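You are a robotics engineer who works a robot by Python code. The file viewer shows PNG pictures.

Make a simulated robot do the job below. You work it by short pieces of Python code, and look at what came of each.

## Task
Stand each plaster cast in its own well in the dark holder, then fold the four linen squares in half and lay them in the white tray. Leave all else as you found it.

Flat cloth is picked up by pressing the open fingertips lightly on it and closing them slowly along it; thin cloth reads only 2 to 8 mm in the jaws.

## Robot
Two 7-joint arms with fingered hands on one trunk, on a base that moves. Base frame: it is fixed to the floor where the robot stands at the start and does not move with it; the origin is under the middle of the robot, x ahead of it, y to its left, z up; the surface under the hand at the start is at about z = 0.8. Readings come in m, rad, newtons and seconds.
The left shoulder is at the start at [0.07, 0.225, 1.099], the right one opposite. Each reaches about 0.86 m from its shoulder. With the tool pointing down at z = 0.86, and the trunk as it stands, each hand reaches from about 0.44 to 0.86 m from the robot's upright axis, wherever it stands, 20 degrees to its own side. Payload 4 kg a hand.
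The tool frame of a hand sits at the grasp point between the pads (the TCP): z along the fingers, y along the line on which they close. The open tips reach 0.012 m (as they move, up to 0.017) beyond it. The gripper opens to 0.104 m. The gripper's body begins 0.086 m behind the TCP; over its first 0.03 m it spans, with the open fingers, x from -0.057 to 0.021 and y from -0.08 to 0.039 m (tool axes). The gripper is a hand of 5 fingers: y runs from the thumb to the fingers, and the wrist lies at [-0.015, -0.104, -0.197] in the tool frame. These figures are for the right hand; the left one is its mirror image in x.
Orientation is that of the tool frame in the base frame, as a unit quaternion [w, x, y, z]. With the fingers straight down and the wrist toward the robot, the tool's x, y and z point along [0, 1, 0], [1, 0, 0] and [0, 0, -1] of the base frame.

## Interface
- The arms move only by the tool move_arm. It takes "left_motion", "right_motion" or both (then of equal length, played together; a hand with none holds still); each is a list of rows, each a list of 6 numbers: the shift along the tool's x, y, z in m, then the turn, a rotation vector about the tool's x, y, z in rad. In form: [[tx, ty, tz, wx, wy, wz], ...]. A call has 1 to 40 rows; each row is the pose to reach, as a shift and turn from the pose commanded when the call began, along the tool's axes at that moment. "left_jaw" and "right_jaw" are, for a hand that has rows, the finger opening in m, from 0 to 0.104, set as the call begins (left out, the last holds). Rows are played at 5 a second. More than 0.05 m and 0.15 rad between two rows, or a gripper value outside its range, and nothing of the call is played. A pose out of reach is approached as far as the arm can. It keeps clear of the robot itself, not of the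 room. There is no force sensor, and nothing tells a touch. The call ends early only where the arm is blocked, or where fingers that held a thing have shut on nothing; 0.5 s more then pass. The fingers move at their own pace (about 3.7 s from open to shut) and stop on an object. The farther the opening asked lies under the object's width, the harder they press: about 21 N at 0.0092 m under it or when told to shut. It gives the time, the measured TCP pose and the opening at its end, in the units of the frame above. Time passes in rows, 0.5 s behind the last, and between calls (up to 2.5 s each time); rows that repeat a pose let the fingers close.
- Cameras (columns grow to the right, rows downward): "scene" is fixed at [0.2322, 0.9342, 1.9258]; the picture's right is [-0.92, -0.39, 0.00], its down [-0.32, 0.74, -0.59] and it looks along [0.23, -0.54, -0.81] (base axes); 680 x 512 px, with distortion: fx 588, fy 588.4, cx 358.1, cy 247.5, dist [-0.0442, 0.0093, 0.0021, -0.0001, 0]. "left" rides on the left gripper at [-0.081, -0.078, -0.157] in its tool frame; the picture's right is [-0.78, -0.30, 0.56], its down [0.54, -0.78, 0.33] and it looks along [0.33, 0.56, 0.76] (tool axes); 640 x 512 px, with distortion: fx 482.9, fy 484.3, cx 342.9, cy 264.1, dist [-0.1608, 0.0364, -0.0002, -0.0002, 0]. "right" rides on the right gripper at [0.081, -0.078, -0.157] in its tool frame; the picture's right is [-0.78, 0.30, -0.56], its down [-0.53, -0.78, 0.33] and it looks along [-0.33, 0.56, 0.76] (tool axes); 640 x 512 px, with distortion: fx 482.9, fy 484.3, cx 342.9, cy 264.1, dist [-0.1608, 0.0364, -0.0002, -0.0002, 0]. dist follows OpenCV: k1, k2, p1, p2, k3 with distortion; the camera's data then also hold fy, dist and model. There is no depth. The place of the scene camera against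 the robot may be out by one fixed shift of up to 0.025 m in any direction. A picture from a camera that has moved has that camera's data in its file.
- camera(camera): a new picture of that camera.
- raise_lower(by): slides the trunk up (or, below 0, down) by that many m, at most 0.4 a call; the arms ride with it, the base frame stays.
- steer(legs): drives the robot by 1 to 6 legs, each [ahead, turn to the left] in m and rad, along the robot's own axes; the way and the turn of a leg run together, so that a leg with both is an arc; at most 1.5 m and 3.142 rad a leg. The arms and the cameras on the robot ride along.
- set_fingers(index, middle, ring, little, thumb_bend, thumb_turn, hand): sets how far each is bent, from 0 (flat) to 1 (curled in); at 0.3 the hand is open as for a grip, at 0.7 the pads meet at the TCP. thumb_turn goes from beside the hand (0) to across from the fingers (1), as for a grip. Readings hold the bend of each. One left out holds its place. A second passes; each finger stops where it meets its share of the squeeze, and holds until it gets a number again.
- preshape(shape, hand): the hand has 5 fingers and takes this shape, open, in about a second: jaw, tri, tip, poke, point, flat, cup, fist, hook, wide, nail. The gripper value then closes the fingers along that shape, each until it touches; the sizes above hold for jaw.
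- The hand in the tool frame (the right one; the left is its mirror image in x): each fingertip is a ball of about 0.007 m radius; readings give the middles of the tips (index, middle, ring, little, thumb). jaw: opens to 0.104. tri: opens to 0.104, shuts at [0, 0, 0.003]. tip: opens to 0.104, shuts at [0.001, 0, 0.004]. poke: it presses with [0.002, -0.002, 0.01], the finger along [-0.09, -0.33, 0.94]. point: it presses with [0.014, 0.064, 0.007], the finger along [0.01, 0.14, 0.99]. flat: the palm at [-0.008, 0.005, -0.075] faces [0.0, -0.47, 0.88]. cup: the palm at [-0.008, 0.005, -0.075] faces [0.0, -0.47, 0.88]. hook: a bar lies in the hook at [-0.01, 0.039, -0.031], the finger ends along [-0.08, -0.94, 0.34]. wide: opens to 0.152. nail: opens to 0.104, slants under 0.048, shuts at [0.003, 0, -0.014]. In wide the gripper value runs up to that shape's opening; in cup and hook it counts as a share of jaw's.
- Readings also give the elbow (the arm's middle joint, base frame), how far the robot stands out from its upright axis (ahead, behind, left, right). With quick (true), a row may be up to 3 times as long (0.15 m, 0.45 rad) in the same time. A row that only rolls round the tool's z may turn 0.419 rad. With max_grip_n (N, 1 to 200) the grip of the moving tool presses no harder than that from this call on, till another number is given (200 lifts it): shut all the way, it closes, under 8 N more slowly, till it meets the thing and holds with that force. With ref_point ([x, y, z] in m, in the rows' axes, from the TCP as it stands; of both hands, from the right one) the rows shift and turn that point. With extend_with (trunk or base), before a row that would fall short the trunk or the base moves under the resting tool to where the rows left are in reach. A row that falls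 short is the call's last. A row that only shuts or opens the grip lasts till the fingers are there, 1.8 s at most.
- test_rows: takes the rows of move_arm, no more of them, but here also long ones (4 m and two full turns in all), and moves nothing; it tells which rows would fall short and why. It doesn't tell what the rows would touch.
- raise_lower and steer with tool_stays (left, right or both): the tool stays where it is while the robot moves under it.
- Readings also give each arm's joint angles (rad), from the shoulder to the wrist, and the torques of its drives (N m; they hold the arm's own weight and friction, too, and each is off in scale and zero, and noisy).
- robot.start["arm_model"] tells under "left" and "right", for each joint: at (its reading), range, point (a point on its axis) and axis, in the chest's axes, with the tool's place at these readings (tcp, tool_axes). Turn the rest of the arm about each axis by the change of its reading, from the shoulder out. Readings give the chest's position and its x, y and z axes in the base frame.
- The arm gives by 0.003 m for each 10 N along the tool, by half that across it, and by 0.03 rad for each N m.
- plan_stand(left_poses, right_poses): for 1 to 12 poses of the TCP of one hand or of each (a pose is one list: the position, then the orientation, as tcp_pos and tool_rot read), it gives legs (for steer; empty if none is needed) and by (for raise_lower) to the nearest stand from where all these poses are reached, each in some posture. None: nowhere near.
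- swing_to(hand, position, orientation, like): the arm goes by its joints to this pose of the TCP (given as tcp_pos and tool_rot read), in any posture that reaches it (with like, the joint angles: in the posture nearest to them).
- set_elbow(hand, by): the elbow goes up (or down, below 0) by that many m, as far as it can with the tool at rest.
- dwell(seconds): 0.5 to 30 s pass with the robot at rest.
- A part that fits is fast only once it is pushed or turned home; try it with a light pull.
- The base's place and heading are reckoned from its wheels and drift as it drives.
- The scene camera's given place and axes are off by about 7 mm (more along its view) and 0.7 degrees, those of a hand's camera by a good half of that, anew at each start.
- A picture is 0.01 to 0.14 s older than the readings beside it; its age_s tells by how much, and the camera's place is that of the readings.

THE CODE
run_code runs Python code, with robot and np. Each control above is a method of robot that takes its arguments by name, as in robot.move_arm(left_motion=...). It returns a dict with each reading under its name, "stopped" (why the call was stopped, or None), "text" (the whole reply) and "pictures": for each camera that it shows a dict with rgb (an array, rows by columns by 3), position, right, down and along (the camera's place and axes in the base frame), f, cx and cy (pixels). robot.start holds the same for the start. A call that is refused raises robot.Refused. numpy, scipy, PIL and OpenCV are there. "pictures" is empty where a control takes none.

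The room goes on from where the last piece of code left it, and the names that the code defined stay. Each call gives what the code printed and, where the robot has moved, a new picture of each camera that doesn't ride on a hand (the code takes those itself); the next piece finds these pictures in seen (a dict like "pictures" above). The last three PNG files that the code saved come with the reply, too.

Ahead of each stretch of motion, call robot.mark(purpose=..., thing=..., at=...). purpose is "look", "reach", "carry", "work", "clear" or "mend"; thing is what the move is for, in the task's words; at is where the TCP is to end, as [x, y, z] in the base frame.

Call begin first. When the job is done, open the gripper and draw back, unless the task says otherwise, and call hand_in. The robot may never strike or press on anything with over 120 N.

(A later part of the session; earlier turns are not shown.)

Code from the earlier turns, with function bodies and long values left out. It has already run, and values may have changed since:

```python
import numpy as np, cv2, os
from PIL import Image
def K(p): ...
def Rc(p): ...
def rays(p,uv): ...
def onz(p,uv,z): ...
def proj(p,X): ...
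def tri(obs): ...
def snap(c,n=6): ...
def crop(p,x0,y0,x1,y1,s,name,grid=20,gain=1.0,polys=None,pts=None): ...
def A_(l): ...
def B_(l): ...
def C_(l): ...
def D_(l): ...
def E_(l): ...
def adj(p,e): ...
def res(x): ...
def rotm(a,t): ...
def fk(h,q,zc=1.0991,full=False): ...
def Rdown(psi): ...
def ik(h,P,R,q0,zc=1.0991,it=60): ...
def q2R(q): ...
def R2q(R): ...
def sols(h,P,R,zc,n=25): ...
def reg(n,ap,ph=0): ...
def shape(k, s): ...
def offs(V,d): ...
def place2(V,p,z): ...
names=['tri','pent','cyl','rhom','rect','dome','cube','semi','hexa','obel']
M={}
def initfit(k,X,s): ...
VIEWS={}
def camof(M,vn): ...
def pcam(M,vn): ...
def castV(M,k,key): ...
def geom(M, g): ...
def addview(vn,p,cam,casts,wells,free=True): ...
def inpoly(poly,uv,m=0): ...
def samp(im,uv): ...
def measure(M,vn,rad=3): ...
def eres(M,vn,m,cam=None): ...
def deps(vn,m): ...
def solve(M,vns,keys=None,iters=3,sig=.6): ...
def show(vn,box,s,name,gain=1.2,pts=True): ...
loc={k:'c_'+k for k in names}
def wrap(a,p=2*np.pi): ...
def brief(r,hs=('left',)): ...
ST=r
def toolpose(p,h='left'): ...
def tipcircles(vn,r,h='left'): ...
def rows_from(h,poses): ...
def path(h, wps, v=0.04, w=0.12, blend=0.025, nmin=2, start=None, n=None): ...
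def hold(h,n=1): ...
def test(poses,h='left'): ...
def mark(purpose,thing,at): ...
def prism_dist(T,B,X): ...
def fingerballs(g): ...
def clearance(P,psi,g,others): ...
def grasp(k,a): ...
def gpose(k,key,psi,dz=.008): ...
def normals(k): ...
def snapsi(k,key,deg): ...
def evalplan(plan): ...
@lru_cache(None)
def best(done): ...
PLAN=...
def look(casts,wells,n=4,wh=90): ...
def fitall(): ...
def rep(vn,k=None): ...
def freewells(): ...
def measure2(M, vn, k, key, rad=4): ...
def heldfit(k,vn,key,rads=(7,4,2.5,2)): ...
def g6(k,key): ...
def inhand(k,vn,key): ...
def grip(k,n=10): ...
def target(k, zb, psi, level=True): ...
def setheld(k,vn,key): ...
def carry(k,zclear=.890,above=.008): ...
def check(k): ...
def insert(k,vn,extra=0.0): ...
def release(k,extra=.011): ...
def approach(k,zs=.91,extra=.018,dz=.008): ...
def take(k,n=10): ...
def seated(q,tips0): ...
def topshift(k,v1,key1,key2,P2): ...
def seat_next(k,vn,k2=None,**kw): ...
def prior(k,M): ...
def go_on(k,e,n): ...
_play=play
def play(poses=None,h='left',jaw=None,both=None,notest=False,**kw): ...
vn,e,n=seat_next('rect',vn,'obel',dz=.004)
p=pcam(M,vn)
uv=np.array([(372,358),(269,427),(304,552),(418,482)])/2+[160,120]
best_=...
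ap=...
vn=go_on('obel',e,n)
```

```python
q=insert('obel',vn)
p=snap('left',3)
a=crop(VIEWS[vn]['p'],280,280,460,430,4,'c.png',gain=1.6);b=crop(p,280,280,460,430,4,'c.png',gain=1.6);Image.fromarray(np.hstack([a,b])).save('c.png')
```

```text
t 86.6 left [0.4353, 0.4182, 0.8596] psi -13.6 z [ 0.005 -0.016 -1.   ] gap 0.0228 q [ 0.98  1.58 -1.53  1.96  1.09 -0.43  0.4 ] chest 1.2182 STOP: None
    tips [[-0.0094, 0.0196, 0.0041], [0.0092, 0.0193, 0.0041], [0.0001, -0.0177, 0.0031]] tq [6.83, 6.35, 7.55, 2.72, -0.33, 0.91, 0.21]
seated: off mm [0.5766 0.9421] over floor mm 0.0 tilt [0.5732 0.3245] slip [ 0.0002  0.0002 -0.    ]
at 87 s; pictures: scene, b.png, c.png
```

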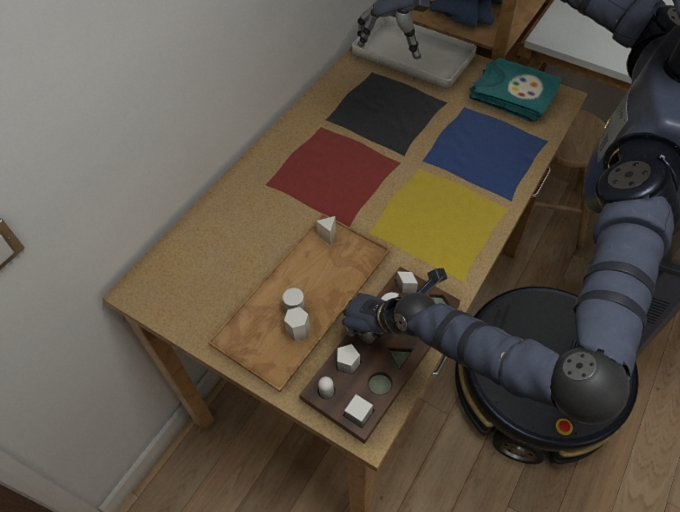

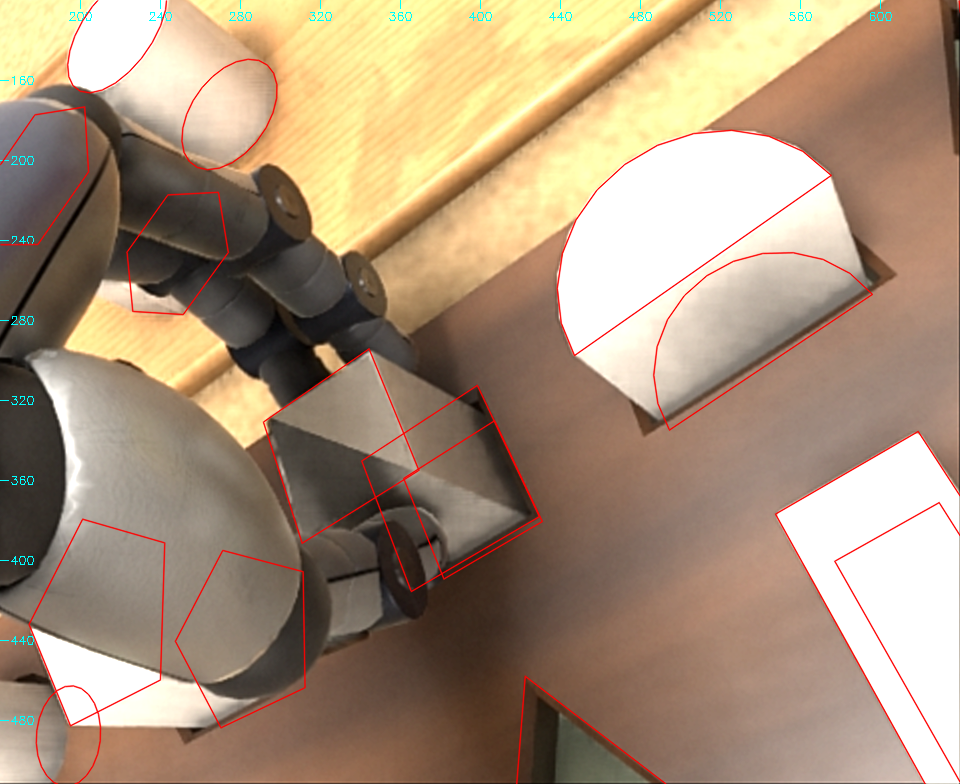

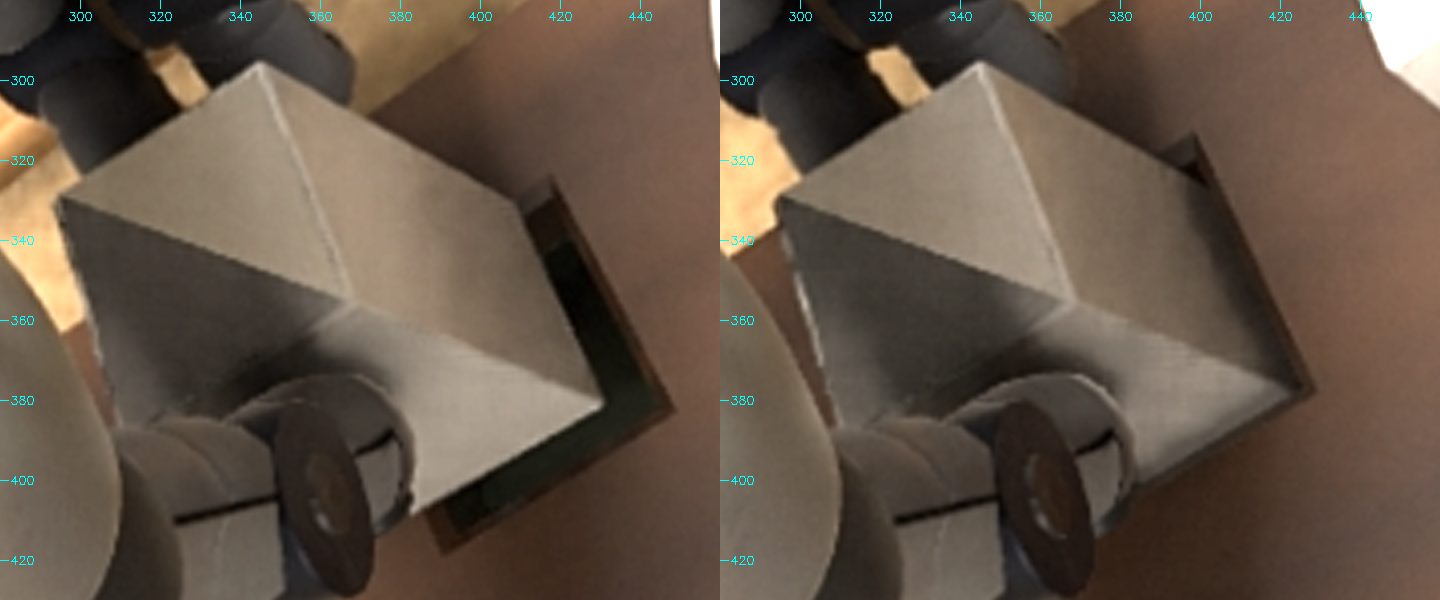

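```python
release('obel');vn,e,n=approach('tri',zs=.92,extra=.016,dz=.009);print(n)
crop(VIEWS[vn]['p'],260,240,480,470,4,'b.png',gain=1.6,polys=tipcircles(vn,ST))
```

```text
t 88.1 left [0.4351, 0.4181, 0.86] psi -13.6 z [ 0.006 -0.013 -1.   ] gap 0.0371 q [ 0.98  1.58 -1.53  1.96  1.09 -0.43  0.4 ] chest 1.2182 STOP: None
    tips [[-0.009, 0.0253, 0.0042], [0.0089, 0.0267, 0.0041], [0.0007, -0.0273, 0.0033]] tq [6.98, 6.98, 7.48, 3.01, -0.26, 0.85, 0.13]
opening 0.0547717185205102 clear (np.float64(129.8), 'cyl')
t 91.1 left [0.6214, 0.2141, 0.8554] psi -49.1 z [ 0.  0. -1.] gap 0.053 q [ 1.16  0.79 -1.44  1.34  1.6  -0.75 -0.44] chest 1.2195 STOP: None
    tips [[-0.0087, 0.0358, 0.0038], [0.0072, 0.0337, 0.0049], [0.0003, -0.0349, 0.0028]] tq [17.6, 2.36, 8.24, 4.04, -0.01, 0.91, 0.23]
fit 5885 0.143 eL [-0.0025  0.0003  0.001  -0.0008  0.0047  0.0007] sd [0.0013 0.0008 0.0017 0.0006 0.0005 0.0007] z [0.8108] [0.833]
fit 5885 0.143 eL [-0.0025  0.0004  0.001  -0.0008  0.0047  0.0007] sd [0.0013 0.0008 0.0017 0.0006 0.0005 0.0007] z [0.8108] [0.833]
L33 [('top', 'tri', 50, 0.2), ('bot', 'tri', 18, 0.2), ('vert', 'tri', 33, 0.33)]
grasp error in tool mm [-0.2376 -0.037  -0.5157] deg -0.18579939023101846
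101
at 91 s; pictures: scene, c.png, b.png
```

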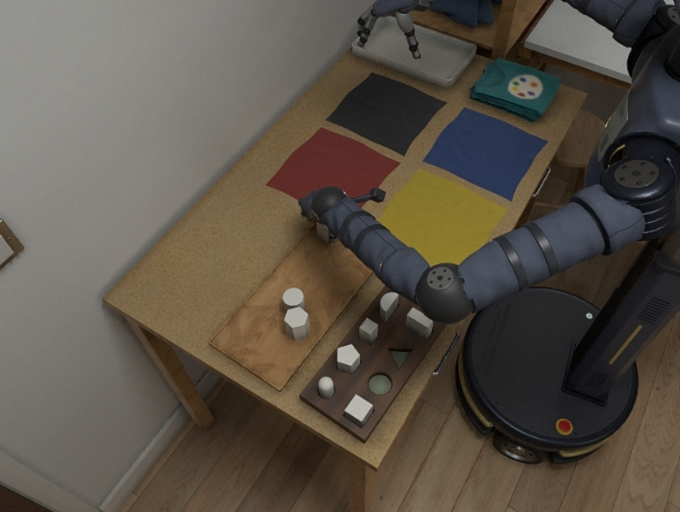

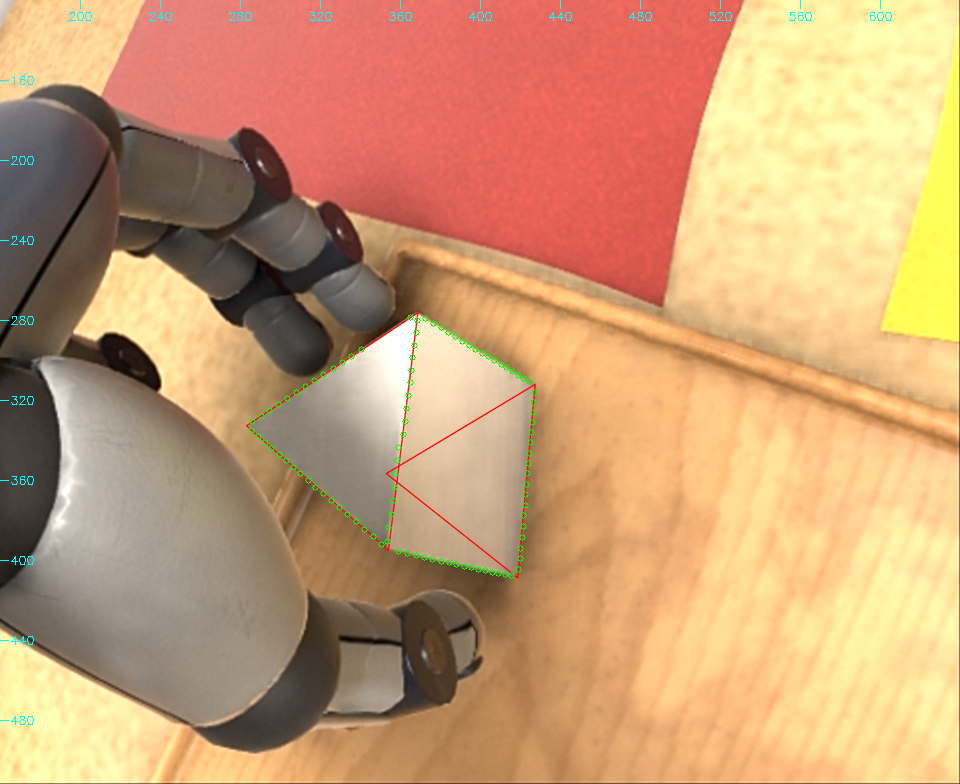

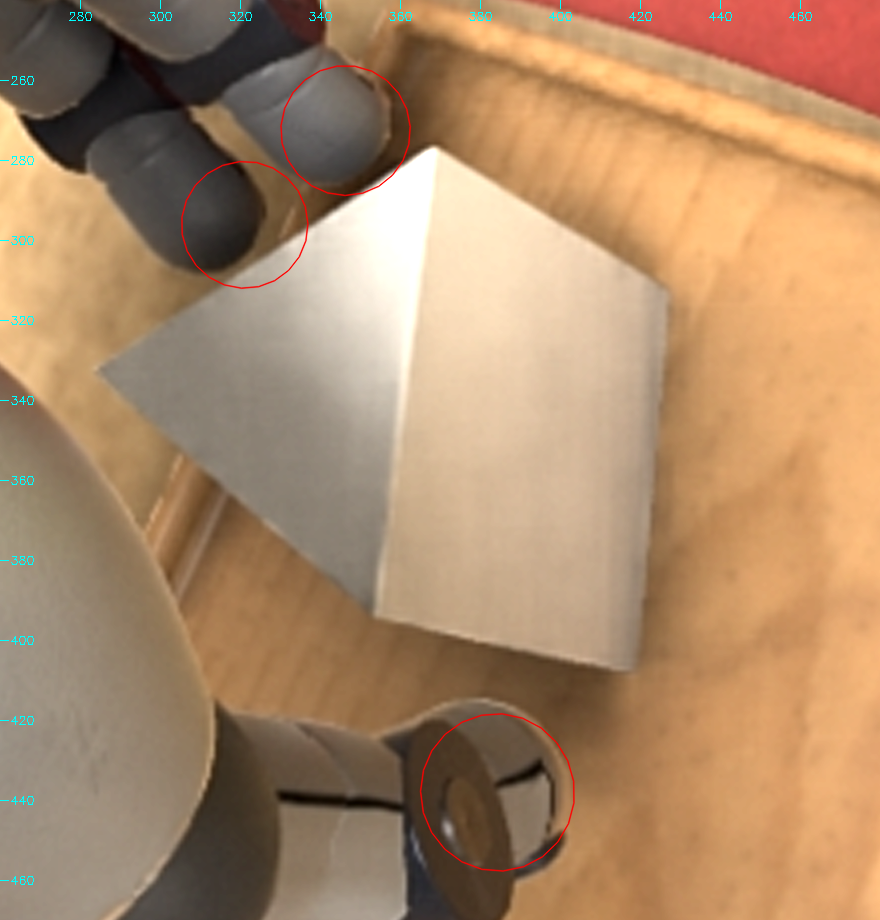

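```python
take('tri',8)
crop(snap('left',2),260,240,480,470,4,'c.png',gain=1.6)
```

```text
t 92.8 left [0.6212, 0.2142, 0.8558] psi -49.1 z [ 0.  0. -1.] gap 0.034 q [ 1.16  0.79 -1.44  1.34  1.59 -0.75 -0.44] chest 1.2195 STOP: None
    tips [[-0.0075, 0.0247, 0.0038], [0.0089, 0.0239, 0.0038], [0.0008, -0.0265, 0.0032]] tq [17.7, 2.13, 8.05, 4.08, 0.03, 0.8, 0.22]
L34 [('top', 'tri', 34, 0.11), ('bot', 'tri', 18, 0.08), ('vert', 'tri', 21, 0.21)]
held [ 0.625   0.2103 -0.8378  0.8106  0.0104  0.0157] from [ 0.6253  0.2095 -0.862 ] in hand [0.0001 0.0059 0.0452]
at 93 s; pictures: scene, b.png, c.png
```

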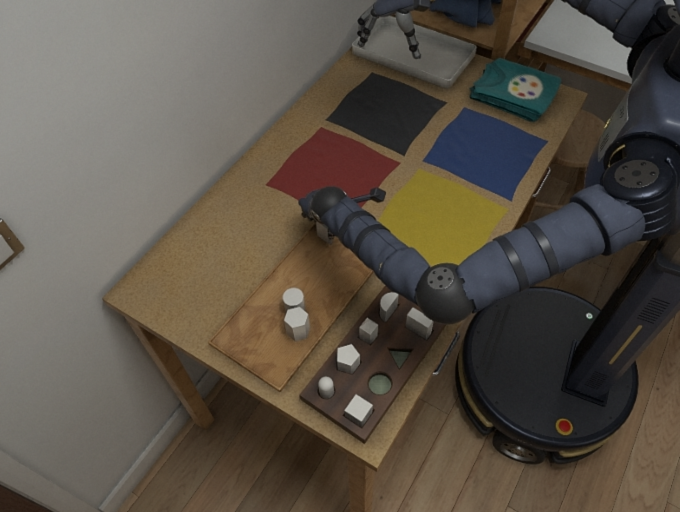

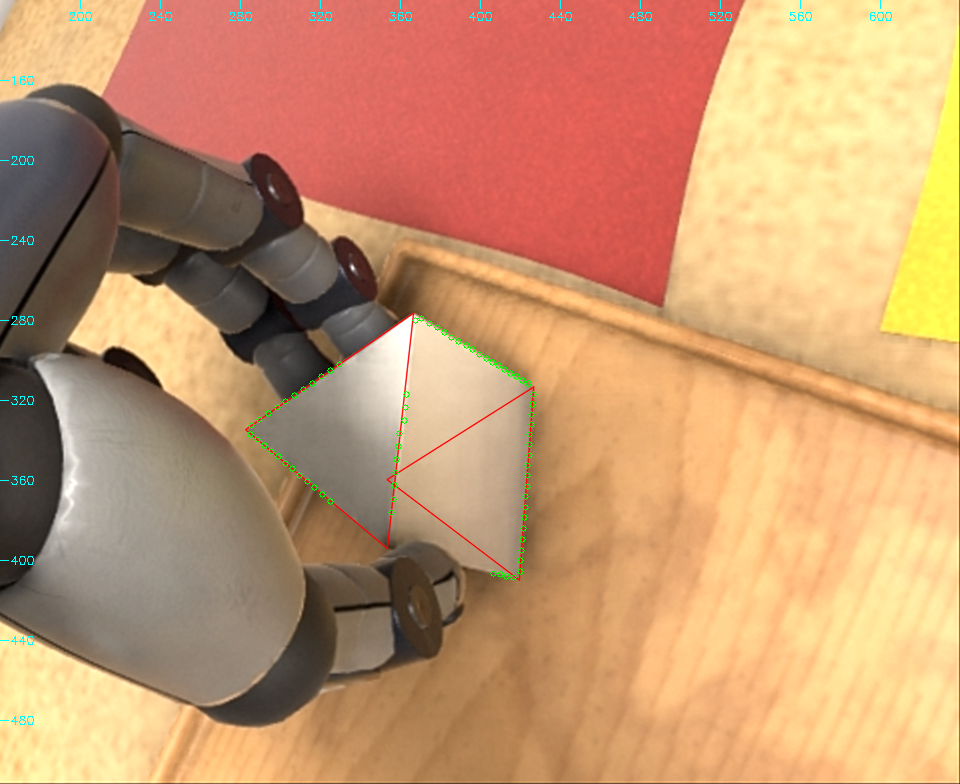

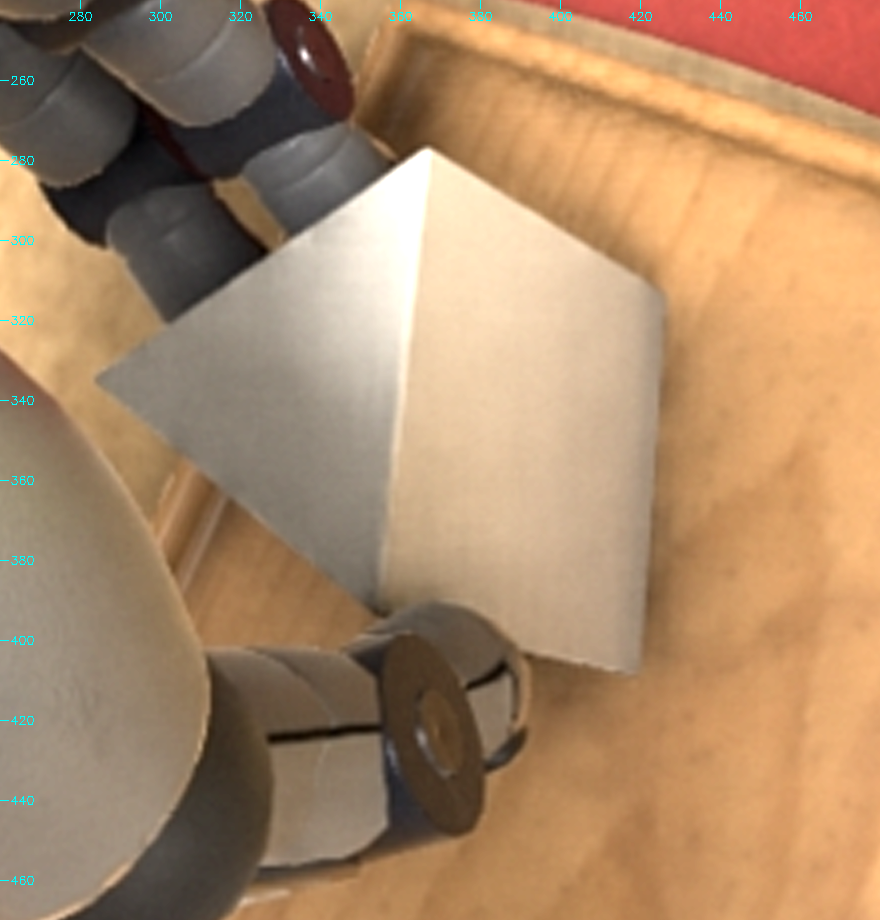

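```python
vn=carry('tri',zclear=.90)
```

```text
t 96.6 left [0.3597, 0.4391, 0.8862] psi -72.6 z [-0.001 -0.004 -1.   ] gap 0.0333 q [ 0.96  1.65 -1.44  1.75  2.27 -0.96 -1.55] chest 1.2188 STOP: None
    tips [[-0.0075, 0.0247, 0.0038], [0.0089, 0.0239, 0.0038], [0.0002, -0.0247, 0.0032]] tq [6.62, 8.07, 7.66, 3.01, 0.43, 0.05, 0.19]
fit 6148 0.144 eL [-0.0025  0.0003  0.0011 -0.0006  0.0046  0.001 ] sd [0.0013 0.0008 0.0017 0.0006 0.0005 0.0006] z [0.8108] [0.833]
fit 6155 0.142 eL [-0.0025  0.0003  0.0011 -0.0006  0.0045  0.001 ] sd [0.0013 0.0008 0.0017 0.0006 0.0005 0.0006] z [0.8108] [0.833]
L35 [('bot', 'hexa', 14, 0.2), ('vert', 'hexa', 5, 0.3), ('top', 'pent', 23, 0.15), ('top', 'rhom', 43, 0.15), ('vert', 'rhom', 12, 0.11), ('top', 'semi', 10, 0.18), ('vert', 'semi', 9, 0.15), ('top', 'rect', 48, 0.07), ('vert', 'rect', 18, 0.46), ('vert', 'obel', 2, 0.0), ('rim', 'tri', 4, 0.18), ('thr', 'cyl', 7, 0.2), ('rim', 'cyl', 7, 0.18), ('flo', 'hexa', 30, 0.07), ('thr', 'hexa', 14, 0.23), ('rim', 'hexa', 24, 0.09)]
L35 [('rim', 'tri', 4, 0.18), ('top', 'tri', 31, 0.22), ('bot', 'tri', 18, 0.08), ('vert', 'tri', 22, 0.3)]
cast [ 0.361   0.4332 -1.2527  0.8408  0.0032  0.0173] sd [0.0002 0.0002 0.0075 0.0003 0.0062 0.0034] well [ 0.3618  0.433  -1.2478] d [ 0.0002 -0.0003  0.0002  0.0007 -0.0004 -0.0006]
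in hand [-0.0006  0.0064  0.0452] was [0.0001 0.0059 0.0452] turn [-0.0059 -0.0069  0.0044]
error mm [-0.8476  0.1942] deg -0.2780186140466096 tilt [0.1818 0.9911] above 0.007864673895792484
at 97 s; pictures: scene, a.png
```

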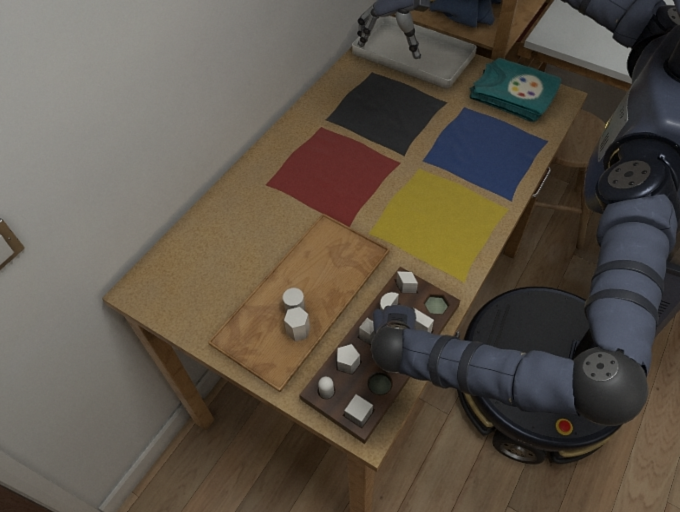

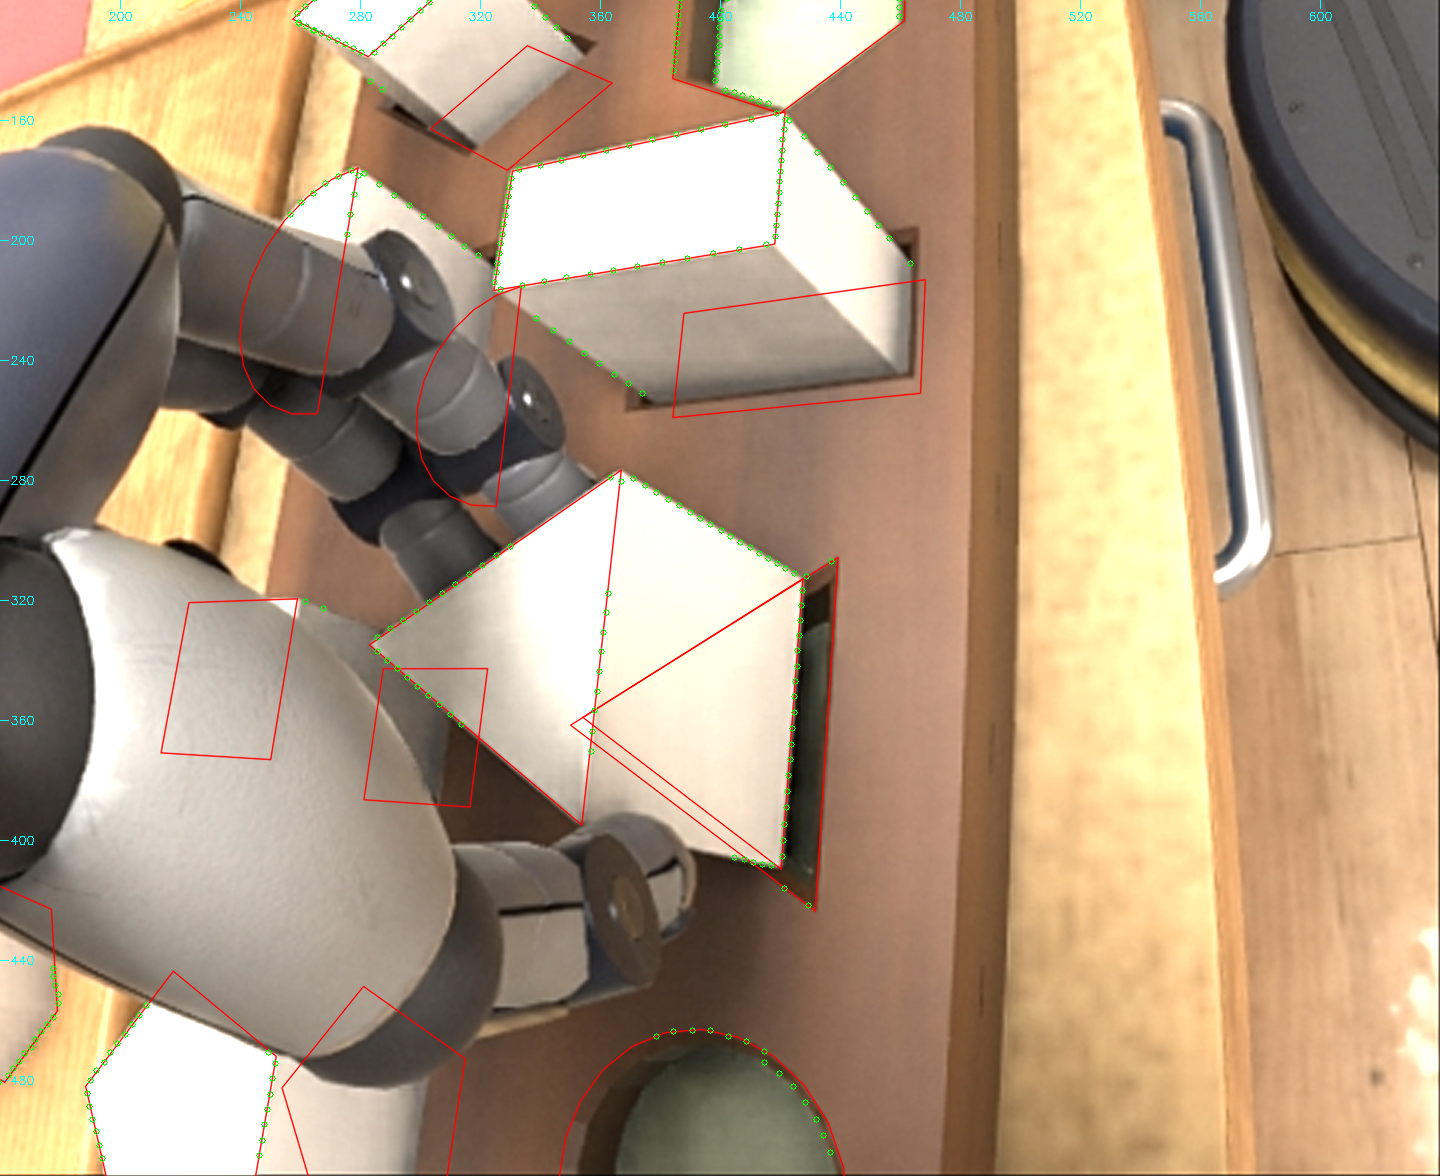

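```python
oth={k:'p_'+k for k in names if k not in('cyl','hexa')}
print([(d,clearance(gpose('cyl','p_cyl',np.radians(d))[0],np.radians(d),.052,oth)) for d in range(-70,60,10)])
print([(d,clearance(gpose('cyl',loc['cyl'],np.radians(d))[0],np.radians(d),.058,{'hexa':loc['hexa']})) for d in range(-20,60,10)])
vn,e,n=seat_next('tri',vn,'cyl',zs=.92,extra=.016);print(n)
```

```text
[(-70, (np.float64(13.0), 'tri')), (-60, (np.float64(19.3), 'tri')), (-50, (np.float64(14.3), 'pent')), (-40, (np.float64(9.7), 'pent')), (-30, (np.float64(8.2), 'pent')), (-20, (np.float64(8.2), 'pent')), (-10, (np.float64(8.4), 'pent')), (0, (np.float64(8.1), 'pent')), (10, (np.float64(9.0), 'pent')), (20, (np.float64(11.0), 'pent')), (30, (np.float64(14.4), 'pent')), (40, (np.float64(12.1), 'tri')), (50, (np.float64(5.6), 'tri'))]
[(-20, (np.float64(-0.8), 'hexa')), (-10, (np.float64(6.9), 'hexa')), (0, (np.float64(13.9), 'hexa')), (10, (np.float64(19.9), 'hexa')), (20, (np.float64(25.3), 'hexa')), (30, (np.float64(27.3), 'hexa')), (40, (np.float64(21.6), 'hexa')), (50, (np.float64(15.7), 'hexa'))]
t 98.1 left [0.3604, 0.4382, 0.8643] psi -72.8 z [ 0.017 -0.006 -1.   ] gap 0.0333 q [ 0.93  1.62 -1.47  1.73  2.3  -0.89 -1.62] chest 1.2188 STOP: None
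    tips [[-0.0075, 0.0247, 0.0038], [0.0089, 0.0239, 0.0038], [0.0002, -0.0247, 0.0032]] tq [5.97, 7.86, 7.16, 2.64, 0.57, 0.12, 0.16]
seated: off mm [ 1.7263 -1.2714] over floor mm -0.0 tilt [-0.6006 -0.8491] slip [0.0008 0.0007 0.0001]
top shift px [-0.3782  0.8948] finger give 0.0
t 99.6 left [0.3604, 0.4384, 0.8648] psi -72.8 z [ 0.019 -0.005 -1.   ] gap 0.0496 q [ 0.93  1.62 -1.47  1.73  2.3  -0.89 -1.62] chest 1.2188 STOP: None
    tips [[-0.009, 0.0325, 0.0045], [0.009, 0.032, 0.0038], [0.0006, -0.0333, 0.0026]] tq [6.04, 7.67, 7.16, 2.56, 0.44, -0.03, 0.19]
opening 0.0577362718875524 clear (np.float64(25.2), 'hexa')
t 103.9 left [0.6075, 0.4128, 0.856] psi 20.0 z [-0.003  0.002 -1.   ] gap 0.0573 q [ 1.07  1.06 -1.38  1.51  0.77 -0.92  1.06] chest 1.2198 STOP: None
    tips [[-0.0088, 0.0366, 0.0037], [0.0094, 0.0361, 0.004], [-0.0006, -0.0364, 0.003]] tq [14.18, 4.53, 8.15, 3.36, -0.72, 0.44, 0.22]
fit 6278 0.143 eL [-0.0025  0.0004  0.0011 -0.0006  0.0046  0.001 ] sd [0.0013 0.0008 0.0017 0.0006 0.0005 0.0006] z [0.8108] [0.8329]
fit 6279 0.143 eL [-0.0025  0.0004  0.0011 -0.0006  0.0046  0.001 ] sd [0.0013 0.0008 0.0017 0.0006 0.0005 0.0006] z [0.8108] [0.8329]
L37 [('top', 'hexa', 15, 0.11), ('bot', 'hexa', 2, 1.36), ('vert', 'hexa', 5, 0.38), ('top', 'cyl', 58, 0.16), ('bot', 'cyl', 28, 0.14), ('vert', 'cyl', 16, 0.1)]
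grasp error in tool mm [-0.2715 -0.0588 -0.4946] deg 0.14797846989575408
102
at 104 s; pictures: scene, b.png, c.png
```

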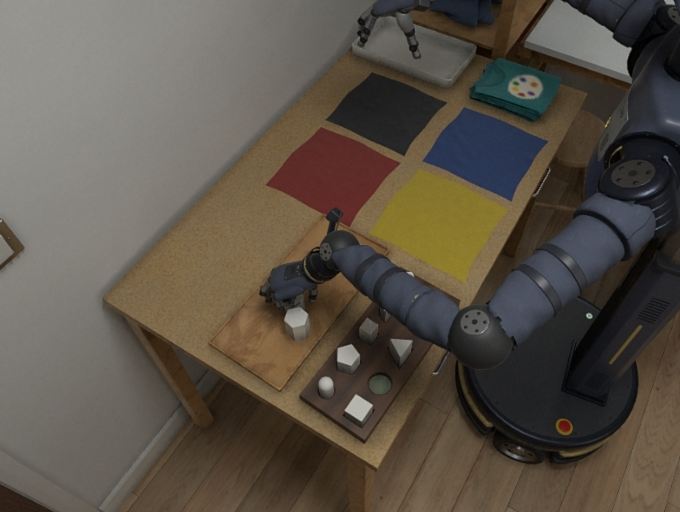

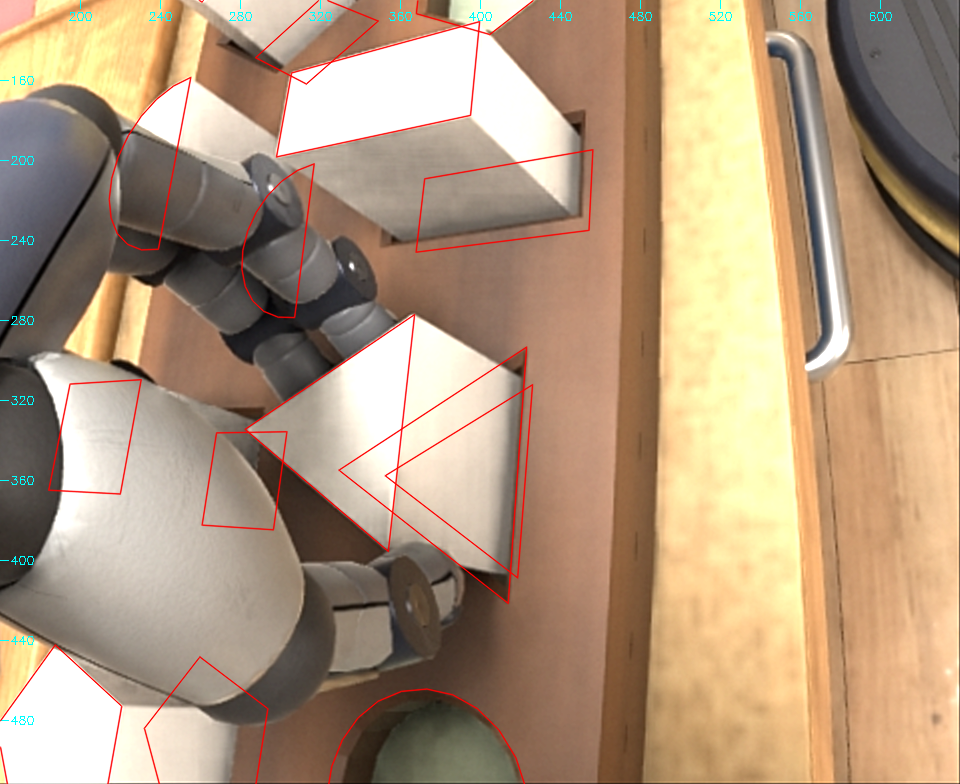

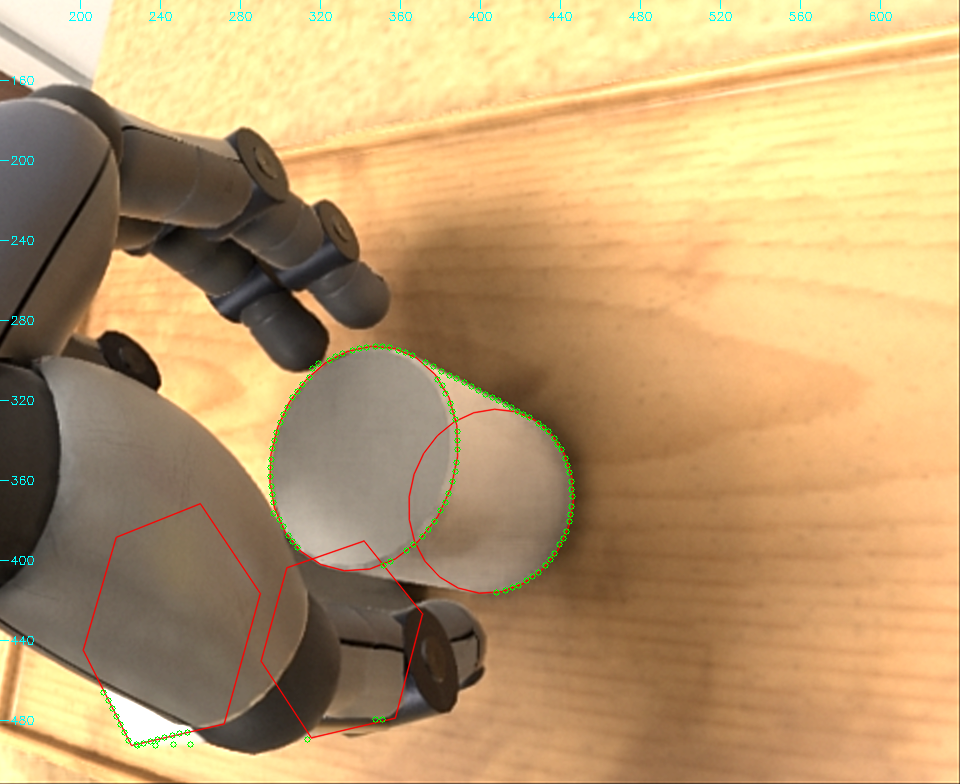

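```python
PLAN['cyl']=(20,-58);carry.__defaults__=(.90,.008)
vn=go_on('cyl',e,n)
```

```text
t 105.6 left [0.6074, 0.413, 0.8562] psi 20.0 z [-0.003  0.002 -1.   ] gap 0.0342 q [ 1.07  1.06 -1.37  1.51  0.77 -0.92  1.06] chest 1.2198 STOP: None
    tips [[-0.0085, 0.0244, 0.0045], [0.0094, 0.024, 0.0035], [0.0001, -0.0278, 0.0029]] tq [14.65, 4.69, 7.84, 3.56, -0.64, 0.48, 0.21]
L38 [('top', 'cyl', 35, 0.13), ('bot', 'cyl', 28, 0.13), ('vert', 'cyl', 16, 0.11)]
held [ 0.6075  0.4125 -0.0317  0.8107  0.0019  0.0014] from [ 0.6081  0.4126 -0.0323] in hand [-0.0006  0.0001  0.0454]
t 110.2 left [0.377, 0.5041, 0.8867] psi -57.8 z [-0.001  0.004 -1.   ] gap 0.0345 q [ 1.07  1.66 -1.54  1.59  2.35 -0.92 -1.5 ] chest 1.219 STOP: None
    tips [[-0.0085, 0.0244, 0.0045], [0.0095, 0.0232, 0.0037], [0.0001, -0.0278, 0.0029]] tq [6.61, 6.24, 8.29, 2.22, 0.41, 0.13, 0.23]
fit 6554 0.145 eL [-0.0025  0.0003  0.0011 -0.0005  0.0047  0.001 ] sd [0.0013 0.0008 0.0017 0.0005 0.0005 0.0006] z [0.8108] [0.833]
fit 6563 0.145 eL [-0.0026  0.0003  0.0011 -0.0005  0.0047  0.001 ] sd [0.0013 0.0008 0.0017 0.0005 0.0005 0.0006] z [0.8108] [0.833]
L39 [('bot', 'hexa', 10, 0.25), ('top', 'pent', 14, 0.12), ('top', 'rhom', 4, 0.07), ('vert', 'rhom', 7, 0.2), ('top', 'cube', 13, 0.09), ('vert', 'dome', 9, 0.15), ('top', 'semi', 36, 0.16), ('vert', 'semi', 15, 0.32), ('top', 'rect', 48, 0.12), ('vert', 'rect', 19, 0.44), ('vert', 'obel', 9, 0.07), ('top', 'tri', 36, 0.19), ('vert', 'tri', 11, 0.28), ('flo', 'cyl', 1, 0.78), ('thr', 'cyl', 8, 0.19), ('rim', 'cyl', 14, 0.22), ('flo', 'hexa', 13, 0.03), ('thr', 'hexa', 7, 0.18), ('rim', 'hexa', 10, 0.09)]
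L39 [('flo', 'cyl', 1, 0.78), ('thr', 'cyl', 8, 0.19), ('rim', 'cyl', 14, 0.22), ('top', 'cyl', 38, 0.12), ('bot', 'cyl', 28, 0.09), ('vert', 'cyl', 16, 0.12)]
cast [ 0.3757  0.5042 -1.3866  0.8414 -0.0049  0.0102] sd [0.0002 0.0001 0.002  0.0003 0.0039 0.0028] well [0.3761 0.5037 0.0005] d [ 0.0001 -0.0002  0.0001  0.0004  0.0002 -0.0006]
in hand [-0.0014 -0.      0.0453] was [-0.0006  0.0001  0.0454] turn [-0.0002 -0.0093 -0.0003]
error mm [-0.3772  0.4976] deg 0 tilt [-0.283   0.5816] above 0.00845261189844193
at 110 s; pictures: scene, b.png, a.png
```

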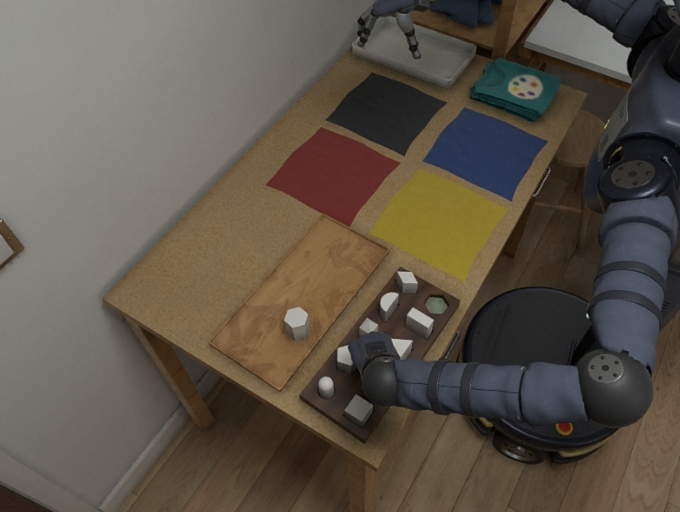

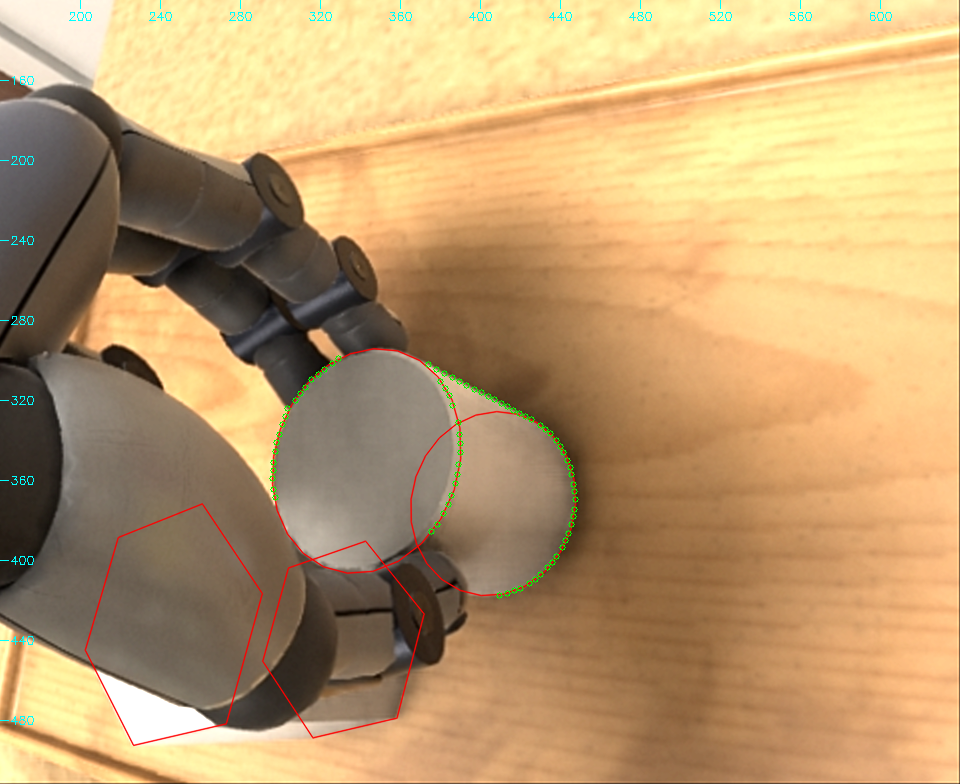

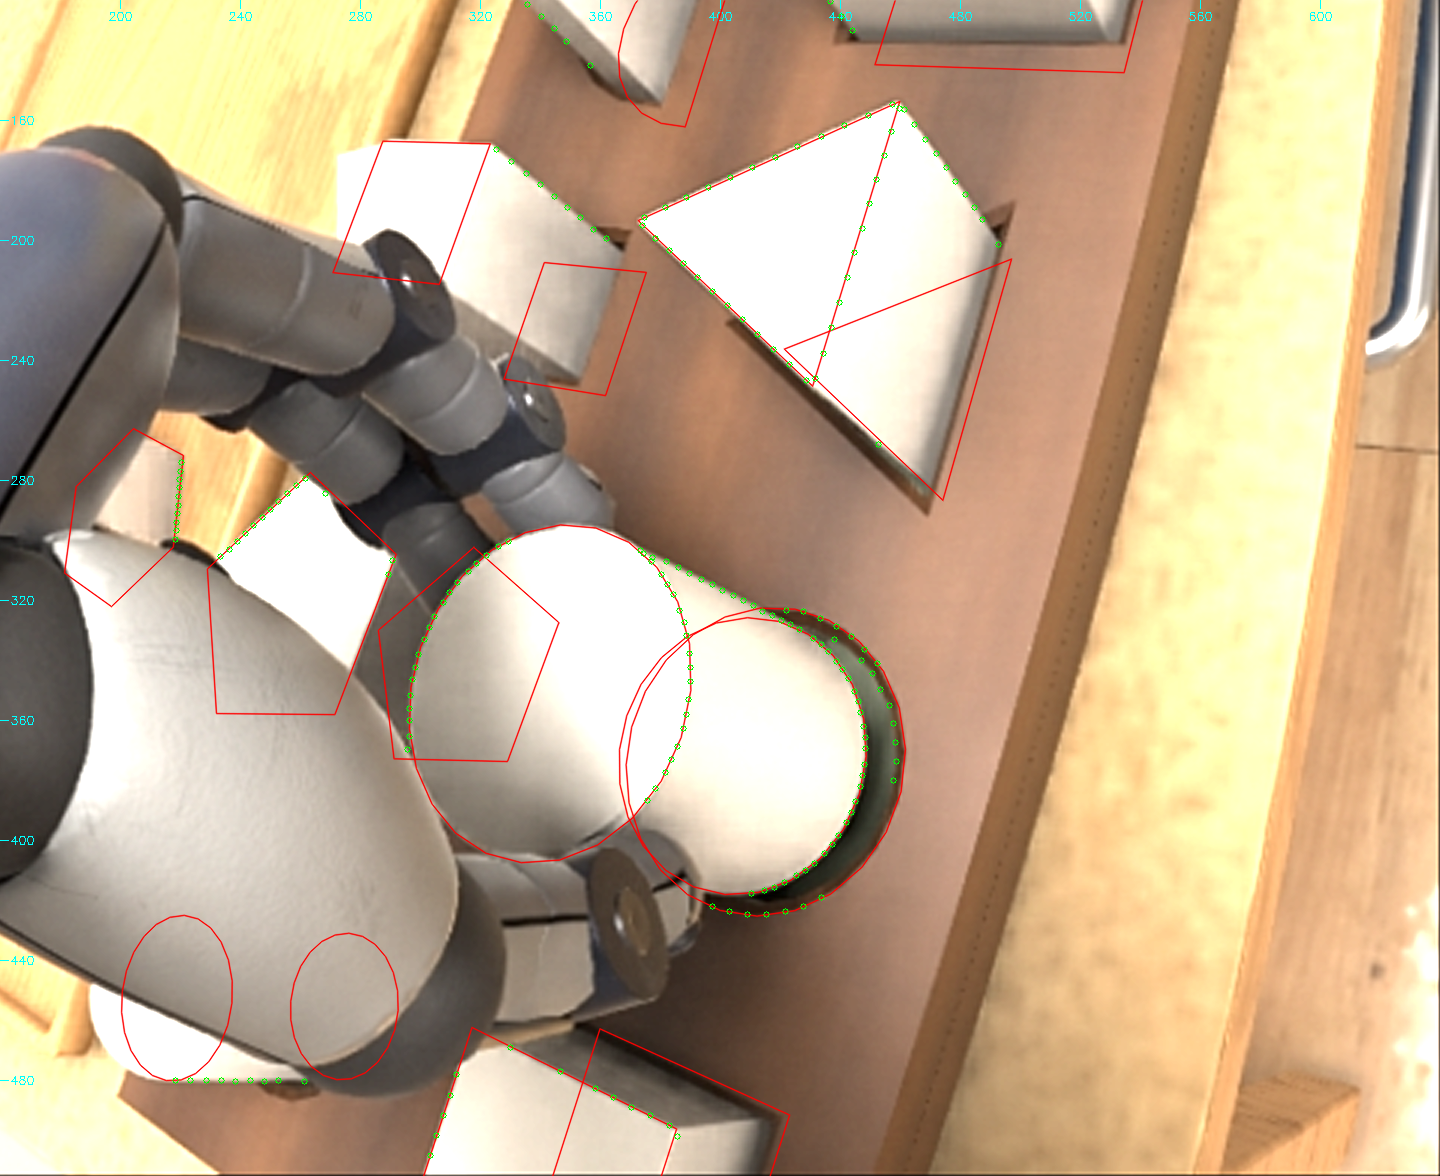

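```python
vn,e,n=seat_next('cyl',vn,'hexa',zs=.92,extra=.016);print(n)
vn=go_on('hexa',e,n)
```

```text
t 111.5 left [0.3773, 0.5036, 0.8647] psi -57.8 z [-0.001  0.004 -1.   ] gap 0.0345 q [ 1.04  1.63 -1.57  1.56  2.38 -0.87 -1.56] chest 1.219 STOP: None
    tips [[-0.0085, 0.0244, 0.0045], [0.0095, 0.0232, 0.0037], [0.0001, -0.0278, 0.0029]] tq [6.19, 7.61, 7.78, 2.08, 0.48, 0.16, 0.16]
seated: off mm [ 0.1428 -0.0853] over floor mm 0.3 tilt [-0.3618  0.4142] slip [ 0.0003 -0.     -0.    ]
top shift px [-0.3829  0.7195] finger give 0.0
t 113.0 left [0.3773, 0.5037, 0.8646] psi -57.8 z [-0.001  0.004 -1.   ] gap 0.0527 q [ 1.04  1.63 -1.57  1.56  2.38 -0.87 -1.56] chest 1.219 STOP: None
    tips [[-0.0087, 0.0338, 0.0035], [0.0093, 0.0339, 0.0038], [0.0002, -0.0347, 0.0033]] tq [6.46, 6.81, 7.81, 1.65, 0.42, 0.03, 0.16]
opening 0.059024218575958895 clear (np.float64(65.1), 'pent')
t 115.7 left [0.5791, 0.4556, 0.8632] psi -49.6 z [-0.001  0.004 -1.   ] gap 0.0588 q [ 1.14  1.08 -1.41  1.03  2.13 -0.96 -1.2 ] chest 1.218 STOP: None
    tips [[-0.0082, 0.0374, 0.0041], [0.009, 0.0367, 0.0041], [-0.0004, -0.0372, 0.0029]] tq [14.65, 4.38, 7.26, 2.75, 0.5, 0.25, 0.08]
fit 6676 0.146 eL [-0.0026  0.0003  0.0011 -0.0005  0.0046  0.001 ] sd [0.0013 0.0008 0.0017 0.0005 0.0005 0.0006] z [0.8108] [0.833]
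fit 6682 0.146 eL [-0.0026  0.0003  0.0011 -0.0005  0.0046  0.001 ] sd [0.0013 0.0008 0.0017 0.0005 0.0005 0.0006] z [0.8108] [0.833]
L41 [('top', 'hexa', 63, 0.12), ('bot', 'hexa', 24, 0.11), ('vert', 'hexa', 32, 0.49)]
grasp error in tool mm [-0.3068  0.1143  0.8131] deg -0.020014824263439
119
t 117.4 left [0.5791, 0.456, 0.8628] psi -49.6 z [-0.003  0.003 -1.   ] gap 0.0389 q [ 1.14  1.08 -1.41  1.03  2.13 -0.96 -1.2 ] chest 1.2179 STOP: None
    tips [[-0.008, 0.0251, 0.0046], [0.0097, 0.0248, 0.0042], [-0.0003, -0.0288, 0.0035]] tq [15.16, 4.58, 7.45, 2.25, 0.49, 0.4, 0.17]
L42 [('top', 'hexa', 42, 0.12), ('bot', 'hexa', 25, 0.19), ('vert', 'hexa', 28, 0.2)]
held [ 0.5773  0.457  -1.8895  0.8108  0.0059  0.0105] from [ 0.5789  0.4558 -1.9139] in hand [-0.001  -0.0013  0.0519]
t 120.8 left [0.3344, 0.2905, 0.8933] psi -72.6 z [-0.006 -0.001 -1.   ] gap 0.0389 q [ 1.05  1.59 -1.53  2.2   1.84 -0.71 -0.94] chest 1.2182 STOP: None
    tips [[-0.008, 0.0251, 0.0046], [0.0097, 0.0248, 0.0042], [-0.0003, -0.0288, 0.0035]] tq [6.77, 4.99, 7.22, 4.26, 0.23, 0.63, 0.28]
fit 6728 0.145 eL [-0.0026  0.0003  0.0011 -0.0005  0.0046  0.001 ] sd [0.0013 0.0008 0.0017 0.0005 0.0005 0.0006] z [0.8108] [0.8331]
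fit 6726 0.145 eL [-0.0026  0.0003  0.0011 -0.0005  0.0046  0.001 ] sd [0.0013 0.0008 0.0017 0.0005 0.0005 0.0006] z [0.8108] [0.8331]
L43 [('vert', 'rhom', 1, 0.81), ('top', 'semi', 11, 0.12), ('top', 'rect', 3, 0.1), ('thr', 'hexa', 2, 0.18), ('rim', 'hexa', 27, 0.11)]
L43 [('thr', 'hexa', 2, 0.18), ('rim', 'hexa', 27, 0.11), ('top', 'hexa', 42, 0.14), ('bot', 'hexa', 25, 0.08), ('vert', 'hexa', 28, 0.26)]
cast [ 0.3328  0.292  -2.2949  0.8412  0.0035  0.0139] sd [0.0002 0.0001 0.0047 0.0003 0.0036 0.0026] well [ 0.3332  0.2922 -0.1997] d [ 0.      0.0001  0.0002 -0.0002  0.     -0.0001]
in hand [-0.001  -0.0014  0.052 ] was [-0.001  -0.0013  0.0519] turn [ 0.     -0.0016  0.004 ]
error mm [-0.3098 -0.2625] deg -0.043866403868256285 tilt [0.2013 0.7949] above 0.008187056499441736
at 121 s; pictures: scene, c.png, b.png, a.png
```

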